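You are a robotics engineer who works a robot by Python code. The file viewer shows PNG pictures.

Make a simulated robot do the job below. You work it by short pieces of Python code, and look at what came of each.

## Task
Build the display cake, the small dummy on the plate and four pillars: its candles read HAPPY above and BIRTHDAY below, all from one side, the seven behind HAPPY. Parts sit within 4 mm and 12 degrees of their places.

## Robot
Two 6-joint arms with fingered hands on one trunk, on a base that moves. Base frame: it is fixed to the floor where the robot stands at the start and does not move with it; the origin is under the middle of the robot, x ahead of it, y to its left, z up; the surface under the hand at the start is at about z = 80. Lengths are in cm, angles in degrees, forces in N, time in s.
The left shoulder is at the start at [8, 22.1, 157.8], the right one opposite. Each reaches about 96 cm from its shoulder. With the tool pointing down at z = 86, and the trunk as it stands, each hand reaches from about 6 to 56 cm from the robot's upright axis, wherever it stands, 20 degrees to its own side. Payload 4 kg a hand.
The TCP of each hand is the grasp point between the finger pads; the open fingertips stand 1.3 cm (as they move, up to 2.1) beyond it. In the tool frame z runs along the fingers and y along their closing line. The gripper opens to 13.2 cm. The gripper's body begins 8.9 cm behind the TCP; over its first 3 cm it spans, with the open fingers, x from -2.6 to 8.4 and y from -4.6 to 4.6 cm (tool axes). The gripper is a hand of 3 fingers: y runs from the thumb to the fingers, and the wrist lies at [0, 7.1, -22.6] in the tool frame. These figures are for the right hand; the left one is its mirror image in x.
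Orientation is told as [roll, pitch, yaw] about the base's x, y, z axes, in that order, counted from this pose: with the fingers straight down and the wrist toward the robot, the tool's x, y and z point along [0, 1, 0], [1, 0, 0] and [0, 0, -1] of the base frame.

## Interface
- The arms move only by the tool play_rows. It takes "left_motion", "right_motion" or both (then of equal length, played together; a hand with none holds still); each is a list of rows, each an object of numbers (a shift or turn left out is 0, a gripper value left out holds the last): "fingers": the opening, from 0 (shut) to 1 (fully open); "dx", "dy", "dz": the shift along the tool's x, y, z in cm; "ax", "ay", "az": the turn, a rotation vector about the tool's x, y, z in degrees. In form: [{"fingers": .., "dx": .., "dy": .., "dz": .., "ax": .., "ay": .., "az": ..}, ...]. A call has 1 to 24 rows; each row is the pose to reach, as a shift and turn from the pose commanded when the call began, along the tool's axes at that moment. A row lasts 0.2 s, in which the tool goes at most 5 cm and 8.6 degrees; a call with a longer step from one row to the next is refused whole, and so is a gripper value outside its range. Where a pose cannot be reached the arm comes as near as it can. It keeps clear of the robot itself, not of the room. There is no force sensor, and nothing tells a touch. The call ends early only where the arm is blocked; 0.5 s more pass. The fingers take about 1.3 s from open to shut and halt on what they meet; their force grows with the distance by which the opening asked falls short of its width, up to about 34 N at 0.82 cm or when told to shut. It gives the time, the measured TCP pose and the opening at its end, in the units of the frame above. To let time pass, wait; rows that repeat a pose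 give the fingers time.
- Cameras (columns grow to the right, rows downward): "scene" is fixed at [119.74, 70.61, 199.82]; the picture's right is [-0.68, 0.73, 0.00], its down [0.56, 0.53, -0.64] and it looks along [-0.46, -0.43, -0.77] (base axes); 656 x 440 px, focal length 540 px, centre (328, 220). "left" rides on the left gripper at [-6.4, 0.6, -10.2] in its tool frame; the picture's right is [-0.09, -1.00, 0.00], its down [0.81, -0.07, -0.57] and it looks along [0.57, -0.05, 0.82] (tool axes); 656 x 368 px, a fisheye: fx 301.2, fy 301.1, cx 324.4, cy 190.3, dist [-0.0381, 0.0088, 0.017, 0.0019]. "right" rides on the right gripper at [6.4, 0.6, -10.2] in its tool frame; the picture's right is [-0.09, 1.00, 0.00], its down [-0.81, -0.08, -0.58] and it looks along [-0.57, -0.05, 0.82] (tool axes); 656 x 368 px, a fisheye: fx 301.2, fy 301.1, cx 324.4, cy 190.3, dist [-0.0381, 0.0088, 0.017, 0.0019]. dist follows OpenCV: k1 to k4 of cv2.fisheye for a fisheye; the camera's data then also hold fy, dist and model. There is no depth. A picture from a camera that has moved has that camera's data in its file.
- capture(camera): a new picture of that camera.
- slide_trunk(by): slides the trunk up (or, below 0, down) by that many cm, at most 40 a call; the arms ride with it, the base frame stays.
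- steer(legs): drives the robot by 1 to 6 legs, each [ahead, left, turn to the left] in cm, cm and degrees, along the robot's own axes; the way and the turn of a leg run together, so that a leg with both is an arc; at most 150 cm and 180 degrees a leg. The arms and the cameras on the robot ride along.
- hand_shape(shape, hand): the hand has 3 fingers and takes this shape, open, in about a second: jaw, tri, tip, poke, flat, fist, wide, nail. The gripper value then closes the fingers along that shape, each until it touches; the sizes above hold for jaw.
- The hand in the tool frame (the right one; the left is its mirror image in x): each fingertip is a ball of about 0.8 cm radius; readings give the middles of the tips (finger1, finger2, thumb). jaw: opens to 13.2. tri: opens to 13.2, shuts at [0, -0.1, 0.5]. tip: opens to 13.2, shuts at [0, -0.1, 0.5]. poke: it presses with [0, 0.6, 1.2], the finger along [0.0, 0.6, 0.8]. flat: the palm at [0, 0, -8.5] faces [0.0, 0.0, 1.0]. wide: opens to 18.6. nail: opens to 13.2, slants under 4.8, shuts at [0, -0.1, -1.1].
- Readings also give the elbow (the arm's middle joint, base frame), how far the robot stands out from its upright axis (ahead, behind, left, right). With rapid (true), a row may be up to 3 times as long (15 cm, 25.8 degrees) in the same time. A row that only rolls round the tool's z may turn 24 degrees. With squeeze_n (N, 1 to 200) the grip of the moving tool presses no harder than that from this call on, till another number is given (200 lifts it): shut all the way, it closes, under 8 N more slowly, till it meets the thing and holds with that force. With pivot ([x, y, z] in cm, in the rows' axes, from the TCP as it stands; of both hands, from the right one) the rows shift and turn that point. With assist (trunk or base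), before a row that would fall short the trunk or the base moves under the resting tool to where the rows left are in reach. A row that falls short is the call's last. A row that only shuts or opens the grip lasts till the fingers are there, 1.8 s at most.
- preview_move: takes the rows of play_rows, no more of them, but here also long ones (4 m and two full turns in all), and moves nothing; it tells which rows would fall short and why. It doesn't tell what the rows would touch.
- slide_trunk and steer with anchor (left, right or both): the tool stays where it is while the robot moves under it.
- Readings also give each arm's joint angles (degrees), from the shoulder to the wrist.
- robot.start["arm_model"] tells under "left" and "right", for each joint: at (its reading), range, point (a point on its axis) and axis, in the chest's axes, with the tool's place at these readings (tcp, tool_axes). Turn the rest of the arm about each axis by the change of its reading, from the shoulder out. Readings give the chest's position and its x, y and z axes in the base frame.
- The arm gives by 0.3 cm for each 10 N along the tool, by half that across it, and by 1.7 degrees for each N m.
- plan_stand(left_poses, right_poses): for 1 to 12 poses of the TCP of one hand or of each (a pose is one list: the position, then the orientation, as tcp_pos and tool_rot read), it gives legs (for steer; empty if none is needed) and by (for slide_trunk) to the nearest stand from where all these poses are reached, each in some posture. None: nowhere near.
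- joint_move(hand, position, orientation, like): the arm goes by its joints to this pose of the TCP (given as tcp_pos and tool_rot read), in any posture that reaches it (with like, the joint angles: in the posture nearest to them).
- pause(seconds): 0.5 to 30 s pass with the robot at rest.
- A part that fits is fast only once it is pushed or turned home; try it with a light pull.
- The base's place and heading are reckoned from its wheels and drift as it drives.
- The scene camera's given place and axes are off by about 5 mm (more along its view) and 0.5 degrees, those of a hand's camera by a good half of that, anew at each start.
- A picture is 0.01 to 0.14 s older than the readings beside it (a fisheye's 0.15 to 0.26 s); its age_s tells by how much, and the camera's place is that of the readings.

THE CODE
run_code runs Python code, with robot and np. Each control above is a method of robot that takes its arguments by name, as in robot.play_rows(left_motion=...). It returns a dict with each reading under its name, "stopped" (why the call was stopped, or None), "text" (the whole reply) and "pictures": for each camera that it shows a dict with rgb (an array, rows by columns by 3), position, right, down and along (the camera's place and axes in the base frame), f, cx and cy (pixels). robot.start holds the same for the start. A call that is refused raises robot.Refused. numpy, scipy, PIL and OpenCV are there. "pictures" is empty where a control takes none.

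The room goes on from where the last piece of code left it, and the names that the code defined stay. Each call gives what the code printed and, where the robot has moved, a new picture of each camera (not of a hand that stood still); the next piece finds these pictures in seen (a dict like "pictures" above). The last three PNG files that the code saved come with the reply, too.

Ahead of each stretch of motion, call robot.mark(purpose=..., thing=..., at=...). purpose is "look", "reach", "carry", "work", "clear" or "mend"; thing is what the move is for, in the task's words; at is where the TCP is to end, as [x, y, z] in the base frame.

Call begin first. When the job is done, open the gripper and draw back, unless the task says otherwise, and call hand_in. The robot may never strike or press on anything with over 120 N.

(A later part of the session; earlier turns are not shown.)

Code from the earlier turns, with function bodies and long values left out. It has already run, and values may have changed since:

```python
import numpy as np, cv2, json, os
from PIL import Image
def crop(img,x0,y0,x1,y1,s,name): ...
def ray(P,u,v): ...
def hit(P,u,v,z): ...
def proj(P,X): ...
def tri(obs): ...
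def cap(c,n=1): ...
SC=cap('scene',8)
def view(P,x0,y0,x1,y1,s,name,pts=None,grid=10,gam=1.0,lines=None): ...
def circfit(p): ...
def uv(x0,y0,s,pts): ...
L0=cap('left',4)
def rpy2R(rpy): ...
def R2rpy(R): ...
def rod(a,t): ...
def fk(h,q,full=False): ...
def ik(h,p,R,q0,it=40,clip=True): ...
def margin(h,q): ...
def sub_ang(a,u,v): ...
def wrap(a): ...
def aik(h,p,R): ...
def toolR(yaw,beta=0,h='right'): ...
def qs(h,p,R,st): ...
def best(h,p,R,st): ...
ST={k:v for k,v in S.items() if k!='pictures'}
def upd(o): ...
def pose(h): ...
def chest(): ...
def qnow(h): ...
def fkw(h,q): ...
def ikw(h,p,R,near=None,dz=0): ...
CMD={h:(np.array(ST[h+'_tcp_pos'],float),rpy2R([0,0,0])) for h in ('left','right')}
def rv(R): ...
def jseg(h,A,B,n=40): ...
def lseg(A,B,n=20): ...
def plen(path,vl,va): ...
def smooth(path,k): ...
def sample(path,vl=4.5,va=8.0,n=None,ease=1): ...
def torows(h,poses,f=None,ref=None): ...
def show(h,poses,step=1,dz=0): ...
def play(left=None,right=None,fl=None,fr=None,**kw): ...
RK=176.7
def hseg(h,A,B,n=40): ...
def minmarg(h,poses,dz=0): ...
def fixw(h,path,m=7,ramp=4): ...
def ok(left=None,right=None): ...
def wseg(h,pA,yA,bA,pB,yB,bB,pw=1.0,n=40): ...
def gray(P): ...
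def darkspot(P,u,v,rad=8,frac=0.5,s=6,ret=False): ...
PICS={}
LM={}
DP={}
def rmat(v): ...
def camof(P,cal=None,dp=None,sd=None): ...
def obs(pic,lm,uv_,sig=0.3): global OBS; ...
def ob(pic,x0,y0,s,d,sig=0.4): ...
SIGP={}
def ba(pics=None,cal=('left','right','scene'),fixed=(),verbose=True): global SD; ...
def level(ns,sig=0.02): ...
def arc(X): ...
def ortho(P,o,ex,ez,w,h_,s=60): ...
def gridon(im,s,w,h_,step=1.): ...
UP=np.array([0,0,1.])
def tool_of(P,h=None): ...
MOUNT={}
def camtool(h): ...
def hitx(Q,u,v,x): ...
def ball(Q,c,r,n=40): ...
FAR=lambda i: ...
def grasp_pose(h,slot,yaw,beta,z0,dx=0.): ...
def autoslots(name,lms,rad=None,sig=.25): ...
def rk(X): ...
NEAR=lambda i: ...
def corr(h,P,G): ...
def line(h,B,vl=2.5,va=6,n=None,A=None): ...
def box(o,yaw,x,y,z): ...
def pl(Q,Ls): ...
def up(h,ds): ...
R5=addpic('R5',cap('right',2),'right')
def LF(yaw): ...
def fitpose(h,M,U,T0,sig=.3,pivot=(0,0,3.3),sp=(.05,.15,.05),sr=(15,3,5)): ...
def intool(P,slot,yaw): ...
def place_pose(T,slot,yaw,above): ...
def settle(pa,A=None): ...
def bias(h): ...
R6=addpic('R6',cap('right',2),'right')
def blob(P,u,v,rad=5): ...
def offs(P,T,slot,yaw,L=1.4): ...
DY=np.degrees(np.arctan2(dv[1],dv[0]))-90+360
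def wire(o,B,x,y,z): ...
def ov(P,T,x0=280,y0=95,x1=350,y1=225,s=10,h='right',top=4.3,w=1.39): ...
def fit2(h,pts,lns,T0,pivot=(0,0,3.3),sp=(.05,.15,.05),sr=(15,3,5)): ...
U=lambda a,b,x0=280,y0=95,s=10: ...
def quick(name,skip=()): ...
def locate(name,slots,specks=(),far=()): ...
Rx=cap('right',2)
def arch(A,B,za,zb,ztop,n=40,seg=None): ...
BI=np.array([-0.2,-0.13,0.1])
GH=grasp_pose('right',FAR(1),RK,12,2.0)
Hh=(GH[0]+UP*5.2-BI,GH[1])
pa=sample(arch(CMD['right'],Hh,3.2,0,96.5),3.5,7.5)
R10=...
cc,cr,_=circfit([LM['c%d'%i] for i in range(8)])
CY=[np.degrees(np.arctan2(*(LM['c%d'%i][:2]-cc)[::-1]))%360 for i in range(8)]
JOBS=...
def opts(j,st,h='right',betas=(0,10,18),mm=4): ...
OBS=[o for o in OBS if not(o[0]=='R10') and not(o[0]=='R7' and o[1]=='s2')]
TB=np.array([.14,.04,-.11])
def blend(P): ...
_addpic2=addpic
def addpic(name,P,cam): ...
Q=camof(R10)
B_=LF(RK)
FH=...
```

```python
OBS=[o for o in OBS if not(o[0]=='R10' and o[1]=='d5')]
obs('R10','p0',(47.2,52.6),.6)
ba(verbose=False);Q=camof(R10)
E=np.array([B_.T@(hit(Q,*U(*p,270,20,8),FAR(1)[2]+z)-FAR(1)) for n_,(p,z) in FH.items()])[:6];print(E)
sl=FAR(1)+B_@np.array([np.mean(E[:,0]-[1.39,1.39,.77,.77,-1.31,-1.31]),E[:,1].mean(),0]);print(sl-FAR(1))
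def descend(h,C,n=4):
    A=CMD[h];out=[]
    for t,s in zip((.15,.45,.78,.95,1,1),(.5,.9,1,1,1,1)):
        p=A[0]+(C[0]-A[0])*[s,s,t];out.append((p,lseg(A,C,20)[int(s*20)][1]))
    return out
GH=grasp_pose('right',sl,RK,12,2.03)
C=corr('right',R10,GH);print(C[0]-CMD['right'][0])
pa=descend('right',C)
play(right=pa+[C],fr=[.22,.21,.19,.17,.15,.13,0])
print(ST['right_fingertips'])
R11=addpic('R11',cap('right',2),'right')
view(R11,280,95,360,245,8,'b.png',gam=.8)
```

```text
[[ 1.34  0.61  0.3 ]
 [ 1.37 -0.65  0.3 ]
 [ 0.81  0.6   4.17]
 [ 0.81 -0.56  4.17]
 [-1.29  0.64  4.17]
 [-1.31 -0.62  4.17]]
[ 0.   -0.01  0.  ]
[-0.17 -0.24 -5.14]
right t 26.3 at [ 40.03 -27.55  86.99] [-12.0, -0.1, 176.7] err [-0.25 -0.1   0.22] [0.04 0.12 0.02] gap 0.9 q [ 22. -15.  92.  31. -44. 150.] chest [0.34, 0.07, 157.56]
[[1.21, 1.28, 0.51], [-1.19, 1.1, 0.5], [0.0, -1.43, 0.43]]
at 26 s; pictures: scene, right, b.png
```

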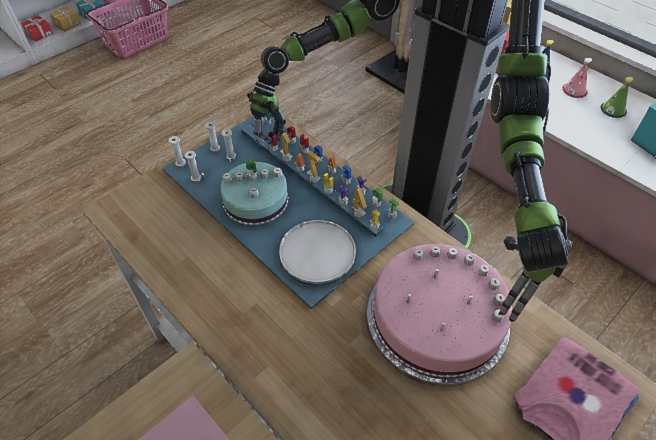

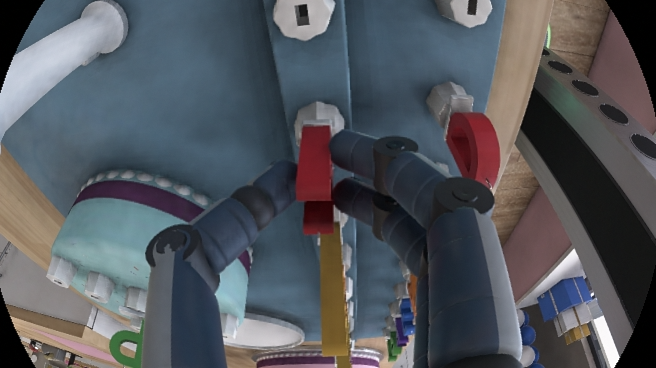

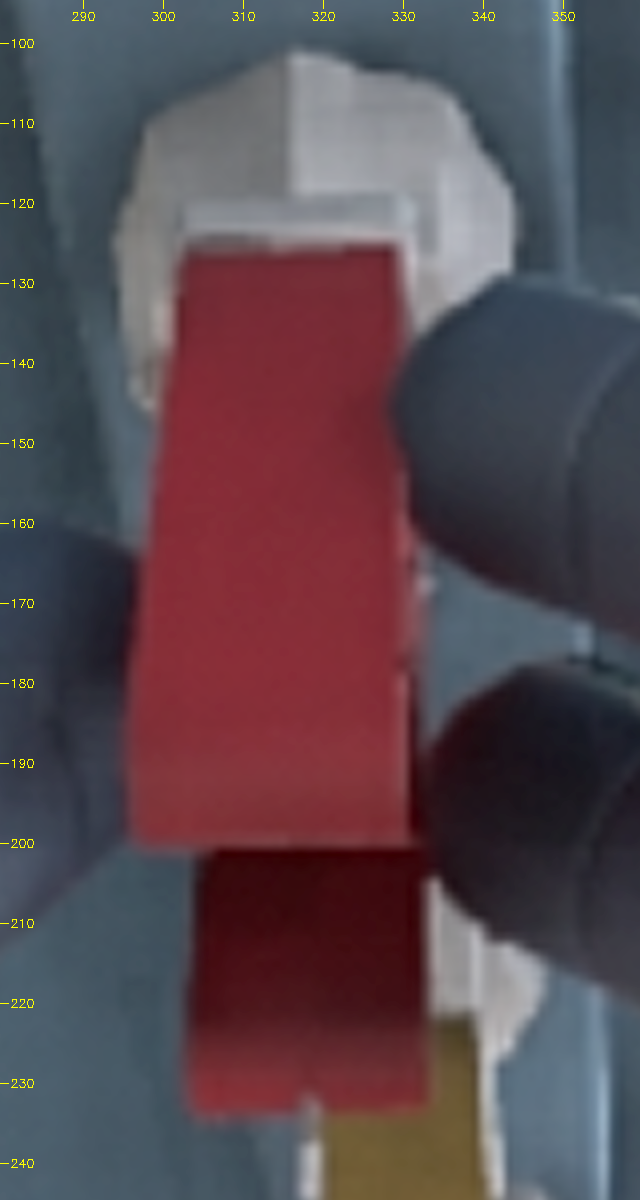

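```python
autoslots('R11',['f0','n1']);autoslots('R11',['d4','d3'],4);quick('R11')
TH0=intool(R11,sl,RK);print(TH0[0])
def via(poses,k=10,n=8):
    path=[poses[0]]
    for a,b in zip(poses[:-1],poses[1:]):
        m=max(2,int(np.ceil(max(np.linalg.norm(b[0]-a[0])/0.7,np.linalg.norm(rv(b[1]@a[1].T))/3))));path+=lseg(a,b,m)[1:]
    return smooth(path,k)
A=CMD['right'];Hh=place_pose(TH0,LM['d0'],DY,3.2);Hh=(Hh[0]-BI,Hh[1])
lift=up('right',[0.5,1.4]);A1=(A[0]+UP*1.4,A[1])
pa=lift+sample(via([A1,(A[0]+UP*6.5,A[1]),(np.array([46,-25,96.]),lseg(A,Hh,10)[3][1]),Hh]),3.2,7.5);show('right',pa,2)
if ok(right=pa):
    robot.mark(purpose='carry',thing='candle H',at=[float(x) for x in Hh[0]-UP*3.2])
    play(right=settle(pa))
    R12=addpic('R12',cap('right',2),'right');autoslots('R12',['d0','d1','d5']);quick('R12')
    view(R12,280,85,360,245,8,'b.png',gam=.8);print(ST['right_fingertips'])
```

```text
R11 f0 [301.71  14.58] [ 0.94 -0.92]
R11 n1 [472.     3.92] [-0.15 -2.56]
R11 d4 [ 57.92 281.77] [ 1.24 -0.36]
R11 d3 [ 94.47 296.8 ] [-0.5  -0.99]
cost 56.7 n 8
R11 [ 0.03  0.04  0.07  0.05  0.04 -0.12]
  res R11 f0 [-0.24 -0.68]
  res R11 n1 [0.04 0.96]
  res R11 d3 [1.22 0.28]
[ 0.4  -0.11  2.79]
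0 [ 40.28 -27.45  87.27] [-12.   0. 177.] (array([ 21., -15.,  92.,  29., -45., 152.]), np.float64(20.3))
2 [ 40.28 -27.45  89.73] [-12.   0. 177.] (array([ 21., -16.,  97.,  28., -48., 154.]), np.float64(17.6))
4 [ 42.96 -26.3   94.54] [ -12.   -0. -176.] (array([ 18., -12., 103.,  28., -58., 154.]), np.float64(18.2))
6 [ 46.66 -23.35  95.87] [ -12.   -0. -161.] (array([ 13.,  -5.,  98.,  32., -65., 146.]), np.float64(26.2))
8 [ 48.53 -19.3   95.68] [ -12.   -0. -146.] (array([  8.,  -1.,  93.,  35., -70., 138.]), np.float64(34.5))
10 [ 50.33 -15.23  95.46] [ -12.   -0. -132.] (array([  2.,   5.,  86.,  38., -74., 129.]), np.float64(40.7))
11 [ 50.79 -14.21  95.4 ] [ -12.   -0. -128.] (array([  1.,   7.,  84.,  39., -75., 127.]), np.float64(39.6))
right 12 rows (np.float64(15.5), 3) every row is in reach
right t 29.2 at [ 50.66 -14.29  95.66] [-12.0, -0.4, -128.4] err [-0.13 -0.08  0.26] [-0.26  0.08 -0.22] gap 0.9 q [  1.   6.  86.  38. -76. 127.] chest [0.33, 0.14, 157.81]
R12 d0 [317.42 108.89] [-3.99 -0.03]
R12 d1 [308.86  50.64] [-5.3   0.22]
R12 d5 [167.66  15.69] [-4.67  2.98]
cost 36.2 n 6
R12 [-0.14 -0.2   0.01 -0.1   0.16 -0.25]
  res R12 d5 [ 0.18 -0.86]
[[1.1, 1.17, 0.56], [-1.19, 1.07, 0.63], [-0.05, -1.3, 0.4]]
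at 29 s; pictures: scene, right, b.png
```

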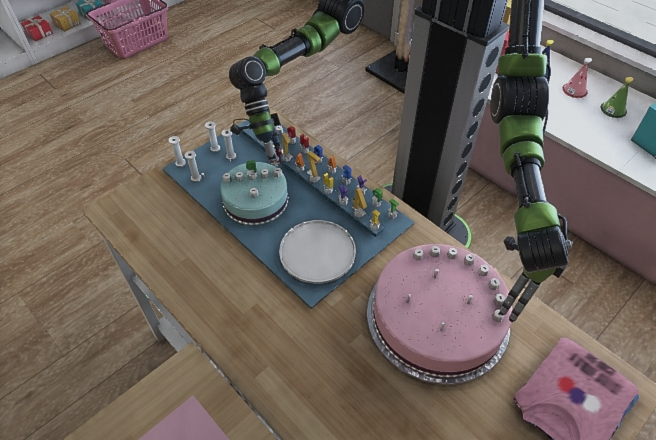

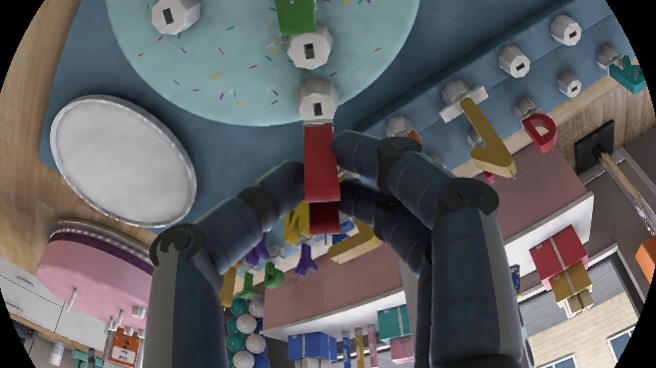

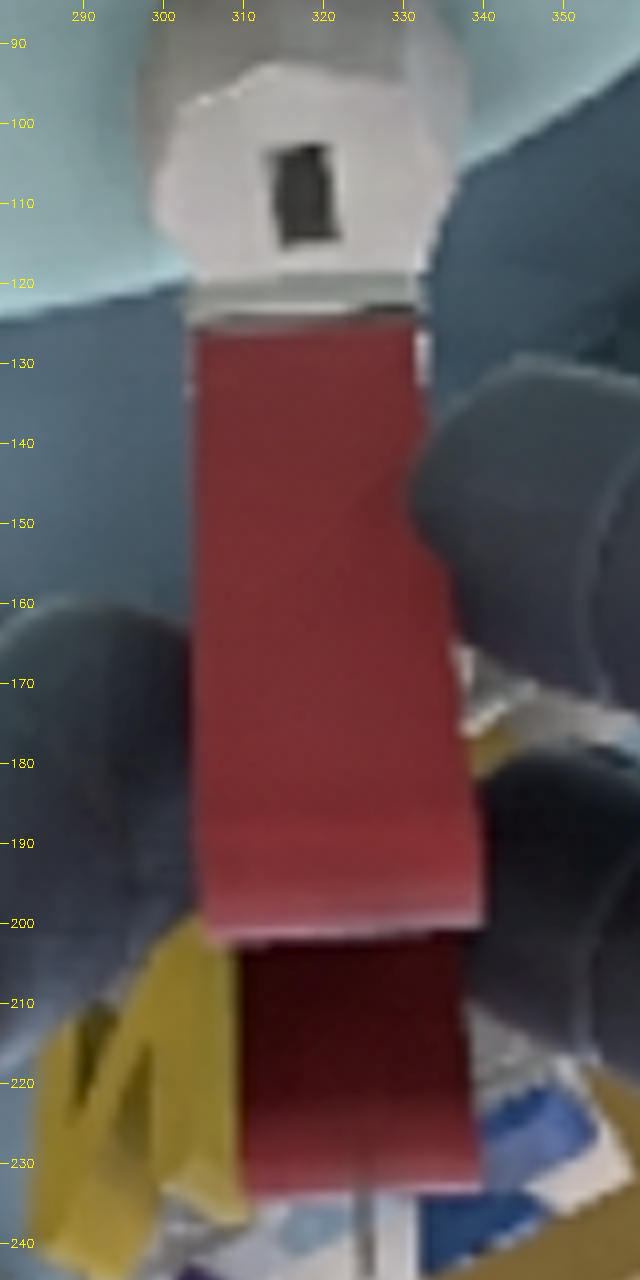

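```python
OBS=[o for o in OBS if not(o[0]=='R11' and o[1] in('n1','d3'))];quick('R11');TH0=intool(R11,sl,RK)
LM['f1']=FAR(1);autoslots('R12',['f0','n1','f1'],6)
quick('R12',['f1']);print(rk(LM['f1']))
U=lambda a,b,x0=280,y0=85,s=8:np.array(uv(x0,y0,s,[(a,b)])[0])
t_=.61
pts=[((1.37,t_,.3),U(193,331),.3,.5),((1.37,-t_,.3),U(416,320),.3,.5),((.8,t_,4.17),U(203,946),.3,.6),((.8,-t_,4.17),U(484,925),.3,.6),
     ((-1.3,t_,4.17),U(243,1198),.3,.6),((-1.3,-t_,4.17),U(482,1188),.3,.6),((-1.0,0,4.8),U(365,1240),.4,5)]
lns=[((1.37,t_,.3),(1.37,t_,3.9),U(193,800),.3),((1.37,-t_,.3),(1.37,-t_,3.9),U(472,760),.4)]
TH=fit2('right',pts,lns,TH0,pivot=(0,0,2.3),sp=(.08,.15,.08));offs(R12,TH,LM['d0'],DY)
Qt=camtool('right');Image.fromarray(view(R12,280,85,360,245,8,None,gam=.8,lines=pl(Qt,wire(*TH,(.68,1.37),(-t_,t_),(.3,4.25))+wire(*TH,(-1.37,-.68),(-t_,t_),(.3,4.25))))).save('a.png')
```

```text
cost 3.4 n 4
R11 [ 0.03  0.01  0.06  0.04 -0.01 -0.14]
R12 f0 [572.42  34.22] [ 0.29 -1.31]
R12 n1 [573.9   88.52] [ 0.7 -1.1]
R12 f1 [519.98  66.45] [ 0.88 -1.07]
cost 44.3 n 12
R12 [-0.15 -0.21  0.   -0.08  0.19 -0.47]
[0.01 6.2  0.02]
fit [-0.03 -0.06  0.12  1.67 -0.54 -2.98] res [ 0.   0.   0.  -0.5  0.4 -0.4 -0.5 -0.1  0.1  0.8 -0.2  0.1  0.2  3.6  0.2 -0.2]
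base [ 0.09 -0.05  3.4 ] tip [ 0.1  -0.02  2.  ] turn [ 1.22 -0.59 -3.6 ]
at 29 s; pictures: a.png
```

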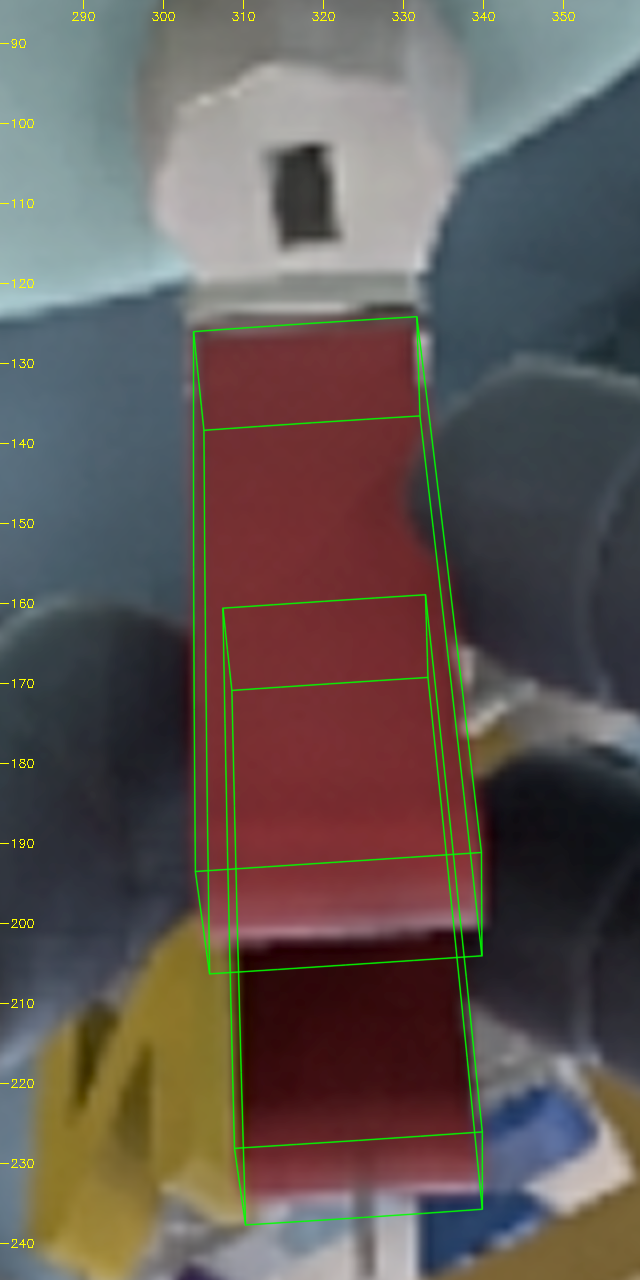

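```python
upd(robot.pause(seconds=0.5));print(ST['t'],ST['right_tcp_pos'],ST['right_tool_rot'])
R13=addpic('R13',cap('right',2),'right');autoslots('R13',['d0','d1','d5']);autoslots('R13',['f0','n1','f1'],6);quick('R13')
offs(R13,TH,LM['d0'],DY)
print([ (o[1],o[2]) for o in OBS if o[0]=='R12'])
Image.fromarray(view(R13,280,85,360,245,8,None,gam=.8,lines=pl(Qt,wire(*TH,(.68,1.37),(-t_,t_),(.3,4.25))+wire(*TH,(-1.37,-.68),(-t_,t_),(.3,4.25))))).save('a.png')
```

```text
29.7 [50.63, -14.27, 95.63] [-11.9, -0.3, -128.5]
R13 d0 [321.08 107.65] [-0.67 -0.33]
R13 d1 [313.49  48.79] [-0.87 -0.61]
R13 d5 [171.29  11.78] [-1.27 -0.22]
R13 f0 [575.   36.1] [-0.1  -0.25]
R13 n1 [575.46  90.34] [-0.17 -0.11]
R13 f1 [522.53  67.71] [-0.24 -0.07]
cost 3.0 n 12
R13 [-0.05  0.   -0.03 -0.02  0.02  0.03]
base [0.01 0.15 3.38] tip [0.03 0.18 1.98] turn [ 1.46 -0.71 -3.25]
[('d0', array([317.42, 108.89])), ('d1', array([308.86,  50.64])), ('d5', array([167.66,  15.69])), ('f0', array([572.42,  34.22])), ('n1', array([573.9 ,  88.52])), ('f1', array([519.98,  66.45]))]
at 30 s; pictures: scene, a.png
```

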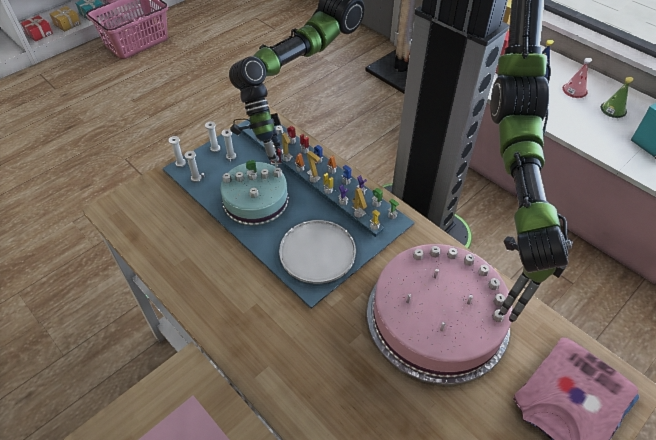

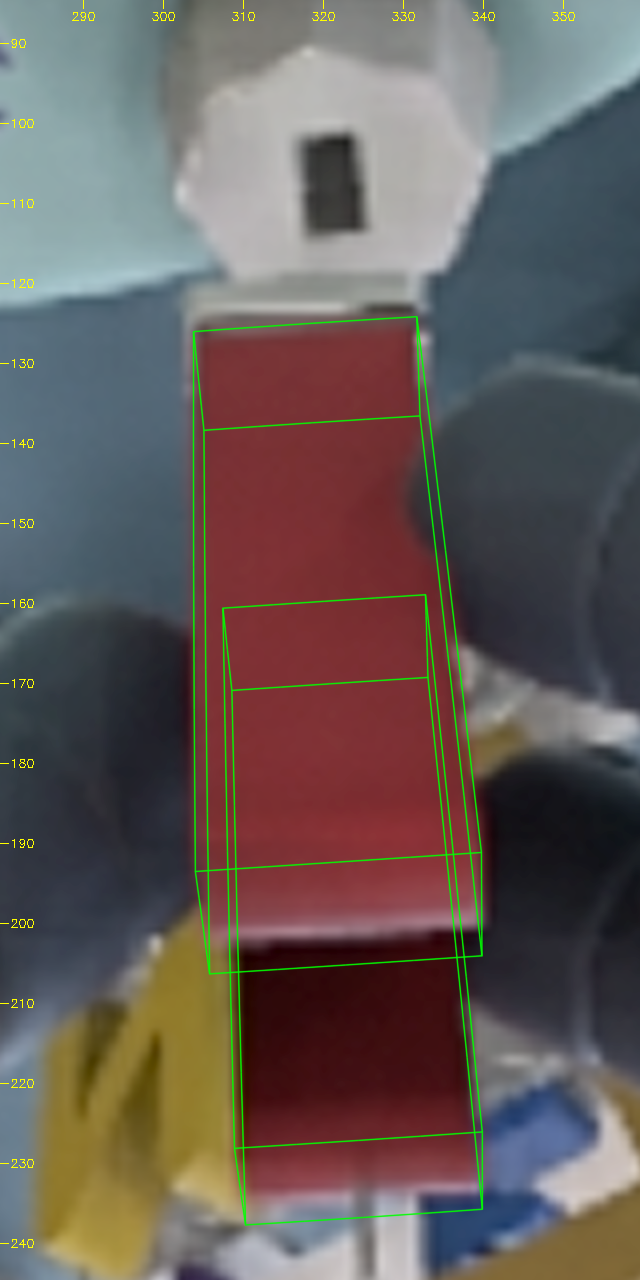

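```python
for k_ in ('R1','R2','R3','R5','R6','R10','R12'): SIGP[k_]=np.array([.25,.25,.25,.4,.4,.4])
for k_ in ('R4','R7','R8','R9','R11'): SIGP[k_]=np.array([.1,.1,.1,.15,.15,.15])
NP=[13]
def look(h='right',wait=True):
    if wait: upd(robot.pause(seconds=0.5))
    NP[0]+=1;P=addpic(h[0].upper()+str(NP[0]),cap(h,2),h)
    if wait: SIGP[P['name']]=np.array([.06,.06,.06,.08,.08,.08])
    return P
SIGP['R13']=np.array([.06,.06,.06,.08,.08,.08])
def aim(P,T,slot,yaw,above,h='right'):
    C=corr(h,P,place_pose(T,slot,yaw,above));A=CMD[h];print('move',C[0]-A[0],rv(C[1]@A[1].T))
    a=np.linalg.norm(rv(C[1]@A[1].T));n=max(3,int(np.ceil(a/4))+1)
    L=lseg(A,C,n*10);out=[]
    for i in range(1,n+1):
        t=i/n;s=min(1,t*1.4);p=A[0]+(C[0]-A[0])*[s,s,t*t*(3-2*t)];out.append((p,L[int(round(s*n*10))][1]))
    return play(**{h:out})
aim(R13,TH,LM['d0'],DY,1.8)
P=look();locate(P['name'],['d1','d5'],(),['f0','n1','f1']);offs(P,TH,LM['d0'],DY)
view(P,280,85,360,245,6,'a.png',gam=.8,lines=pl(Qt,wire(*TH,(.68,1.37),(-t_,t_),(.3,4.25))))
```

```text
move [-0.02 -0.07 -1.58] [-0.71  1.45  3.25]
right t 31.0 at [ 50.4  -14.33  94.06] [-13.0, -1.6, -124.9] err [-0.37 -0.05  0.24] [0.07 0.14 0.01] gap 0.9 q [  1.   7.  81.  39. -77. 124.] chest [0.29, 0.12, 157.81]
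cost 6.9 n 10
R14 [ 0.04 -0.08 -0.07 -0.02 -0.05 -0.04]
base [-0.1  -0.07  1.74] tip [-0.1  -0.07  0.34] turn [0.16 0.3  0.25]
at 31 s; pictures: scene, right, a.png
```

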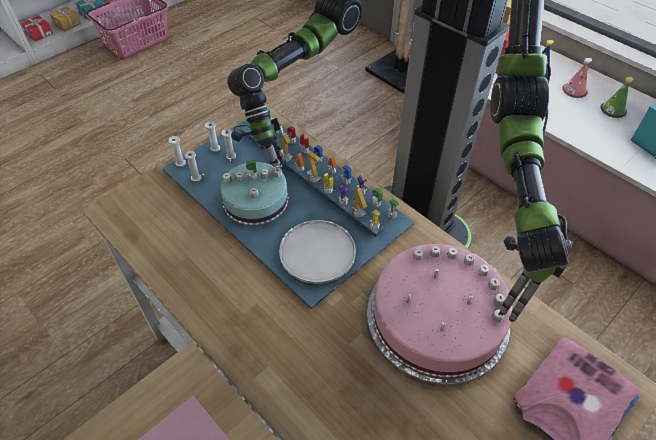

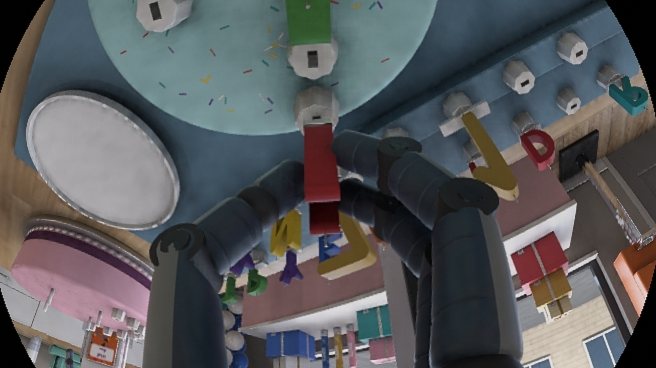

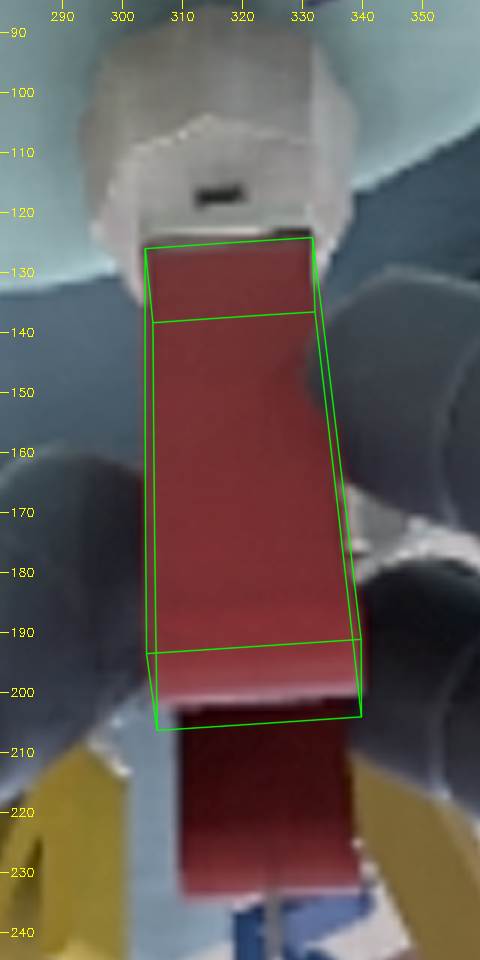

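```python
def feed(dx,dy,yaw,ds=(0.1,0.3,0.6,0.9),h='right'):
    p,R=CMD[h];c=p+LF(yaw)@np.array([dx,dy,0]);return play(**{h:[(c-UP*d,R) for d in ds]})
def shift(P,Pp,box=(300,125,340,235)):
    "how far the held thing has moved in the picture: upper and lower half"
    x0,y0,x1,y1=box;out=[]
    for a,b in ((y0-8,y0+25),(y1-45,y1+4)):
        def ch(Q):
            f=Q['f32'];m=f.sum(2)+20;return np.ascontiguousarray((np.abs(f/m[...,None]-1/3).sum(2)).astype(np.float32))
        A=ch(Pp)[a:b,x0:x1];B_=ch(P)[a-12:b+12,x0-12:x1+12]
        r=cv2.matchTemplate(cv2.resize(B_,None,fx=4,fy=4,interpolation=cv2.INTER_CUBIC),cv2.resize(A,None,fx=4,fy=4,interpolation=cv2.INTER_CUBIC),cv2.TM_CCOEFF_NORMED)
        j=np.unravel_index(r.argmax(),r.shape);out.append((j[1]/4-12,j[0]/4-12,round(float(r.max()),2)))
    return out
Pp=P
feed(0.08,0.07,DY)
P=look();locate(P['name'],['d1','d5'],(),['f0','n1','f1']);offs(P,TH,LM['d0'],DY);print(shift(P,Pp))
view(P,280,85,360,245,6,'a.png',gam=.8,lines=pl(Qt,wire(*TH,(.68,1.37),(-t_,t_),(.3,4.25))))
```

```text
right t 32.7 at [ 50.7  -14.28  93.14] [-13.1, -1.6, -125.0] err [-0.17 -0.01  0.22] [ 0.13  0.22 -0.1 ] gap 0.9 q [  1.   8.  79.  39. -75. 123.] chest [0.31, 0.13, 157.81]
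cost 3.1 n 10
R15 [-0.04 -0.01 -0.02 -0.01 -0.   -0.  ]
base [0.01 0.07 0.8 ] tip [ 0.    0.08 -0.6 ] turn [0.18 0.41 0.27]
[(np.float64(0.5), np.float64(0.5), 0.98), (np.float64(-0.5), np.float64(-0.75), 0.96)]
at 33 s; pictures: scene, right, a.png
```

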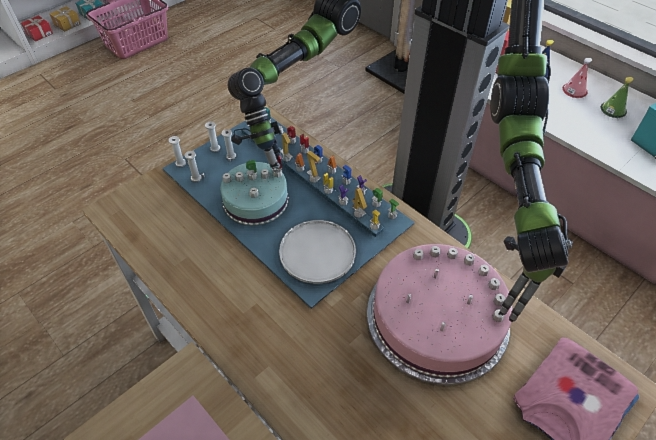

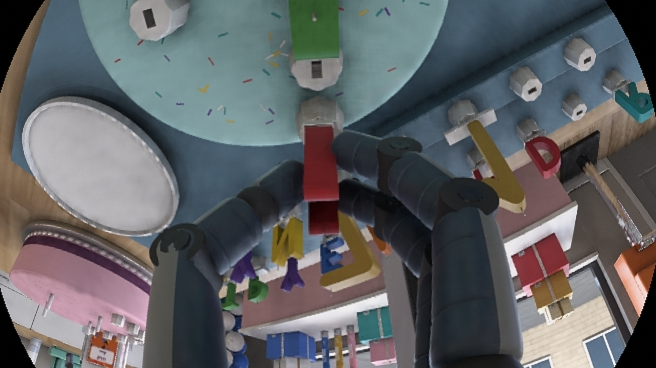

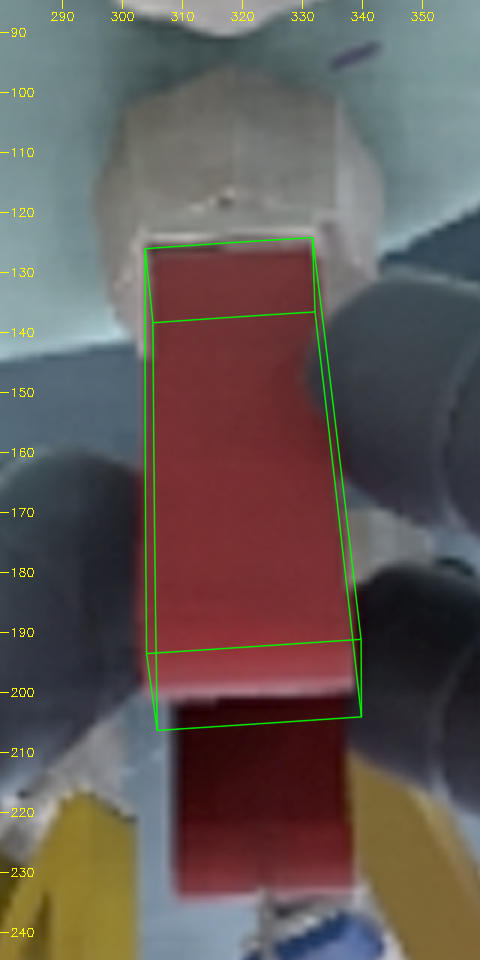

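```python
feed(0,-0.04,DY,(.3,.6,.82,.88))
robot.mark(purpose='clear',thing='candle H',at=[float(x) for x in CMD['right'][0]+UP*8])
def release(h='right',rise=(0,0,0,.8,2.5,5,7),f=(.09,.15,.2,.22)):
    f=list(f)+[f[-1]]*(len(rise)-len(f));return play(**{h:up(h,rise),'f'+h[0]:f})
release(rise=(0,0,0,.8,2.5,5.5,8.5,10))
P=look(wait=False)
Qs=camof(SC)
print('counter foot',[hit(Qs,u,v,0) for u,v in ((470,198),(560,255),(655,312))])
print('base',[hit(Qs,u,v,15) for u,v in ((470,235),(462,218),(385,186))])
print('table foot',[hit(Qs,u,v,3) for u,v in ((157,337),(165,318),(200,348))])
print('table edge',[hit(Qs,u,v,80) for u,v in ((266,105),(420,216),(655,378))])
print('table left end',[hit(camof(L0),u,v,80) for u,v in ((360,297),(200,285),(100,255))])
print('orange',tri([(camof(L0),345,350),(camof(R12),103,352)]),tri([(camof(L0),345,350),(camof(R6),111,362)]))
view(L0,200,270,480,368,5,'a.png');view(R12,30,310,200,368,8,'b.png')
Q=camof(R5);print('base R5',[hit(Q,u,v,20) for u,v in ((420,2),(500,8),(518,35),(515,55),(420,135),(470,132))])
```

```text
right t 34.2 at [ 50.56 -14.39  92.33] [-13.1, -1.6, -124.9] err [-0.29 -0.09  0.29] [0.13 0.22 0.  ] gap 0.91 q [  1.   8.  77.  40. -74. 122.] chest [0.28, 0.34, 157.74]
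right t 37.0 at [ 50.38 -14.22 102.1 ] [-13.0, -1.6, -125.0] err [-0.47  0.08  0.06] [ 0.07  0.14 -0.09] gap 2.88 q [  1.   7.  95.  38. -87. 132.] chest [0.32, 0.3, 157.73]
counter foot [array([-57.66,   0.86,   0.  ]), array([-56.41,  50.08,   0.  ]), array([-56.79,  93.38,   0.  ])]
base [array([-26.29,  18.09,  15.  ]), array([-31.9 ,  10.16,  15.  ]), array([-23.55, -26.99,  15.  ])]
table foot [array([ 93.14, -47.71,   3.  ]), array([ 85.83, -52.4 ,   3.  ]), array([ 84.39, -31.4 ,   3.  ])]
table edge [array([ 25.47, -46.97,  80.  ]), array([29.17, 22.18, 80.  ]), array([31.16, 91.21, 80.  ])]
table left end [array([35.06, 94.04, 80.  ]), array([62.43, 94.74, 80.  ]), array([83.53, 91.61, 80.  ])]
orange (array([43.61, 79.74, 96.09]), [array([-33.9,  -4.9]), array([9.5, 5.1])]) (array([ 37.7 , 100.02,  87.45]), [array([-4.1,  0.7]), array([1.7, 0. ])])
base R5 [array([  6.57, -20.74,  20.  ]), array([-18.51, -19.67,  20.  ]), array([-26.58, -11.16,  20.  ]), array([-26.83,  -3.96,  20.  ]), array([ 5.45, 27.34, 20.  ]), array([-14.57,  28.05,  20.  ])]
at 37 s; pictures: scene, right, a.png, b.png
```

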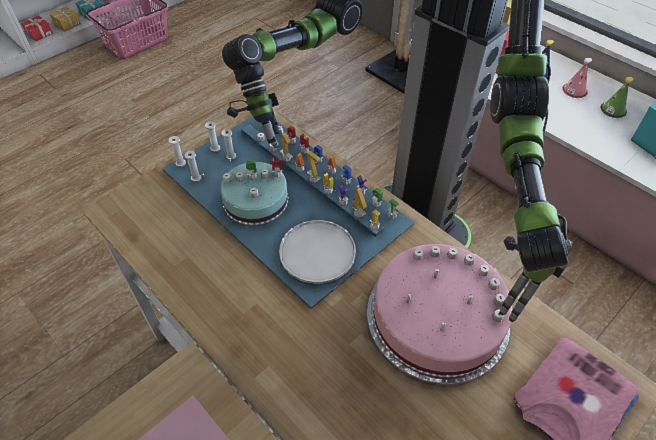

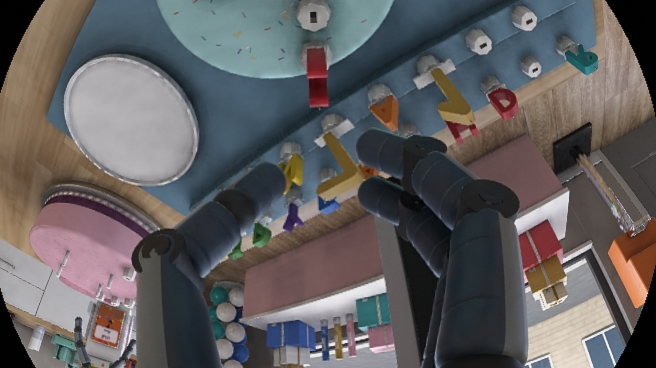

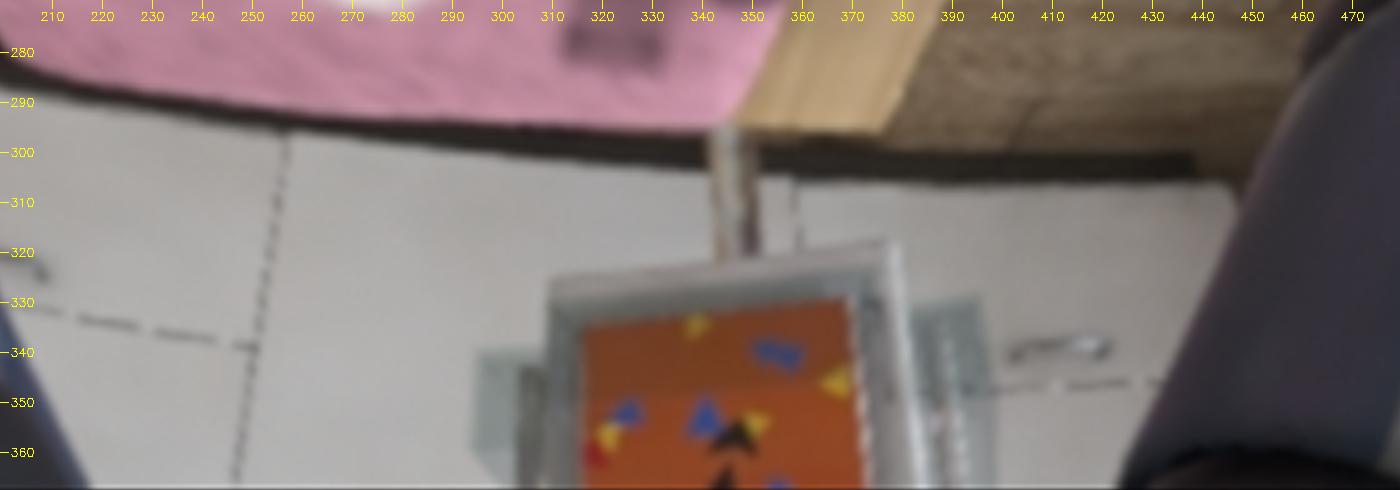

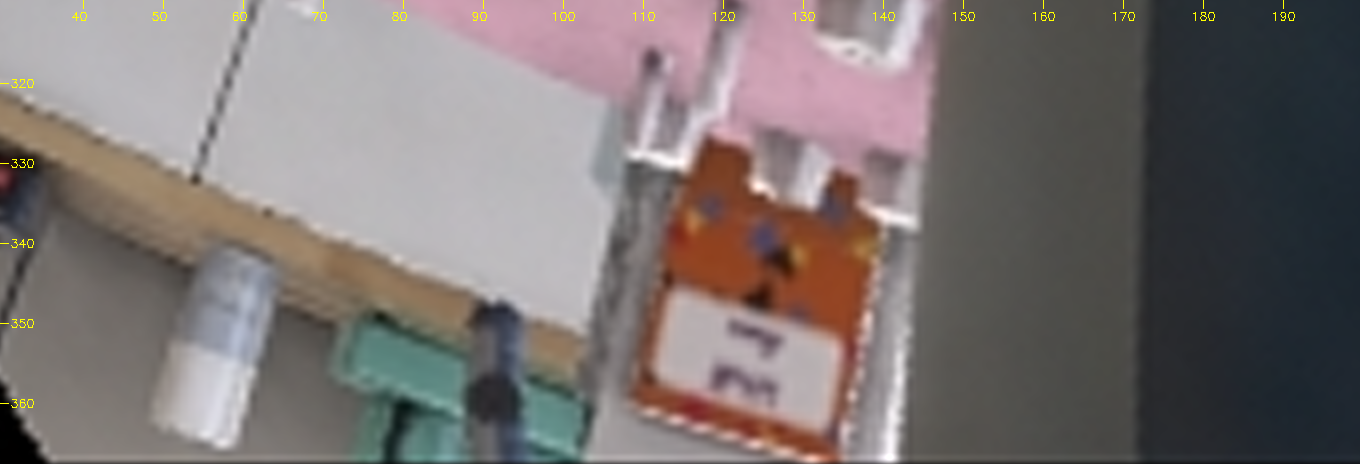

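```python
print('card',tri([(camof(L0),341,353),(camof(R12),125.3,339)]),tri([(camof(L0),368,346),(camof(R12),137.5,340.5)]))
view(PICS['R9'],10,165,180,290,8,'a.png',gam=.7);view(PICS['R15'],10,115,190,250,7.5,'b.png',gam=.7);view(PICS['R10'],195,270,315,335,11,'c.png',gam=.7)
```

```text
card (array([ 36.64, 106.26,  85.12]), [array([ 0.6, -0. ]), array([-0.3, -0.1])]) (array([ 31.71, 105.04,  84.15]), [array([0.1, 0. ]), array([-0.1, -0. ])])
at 37 s; pictures: a.png, b.png, c.png
```

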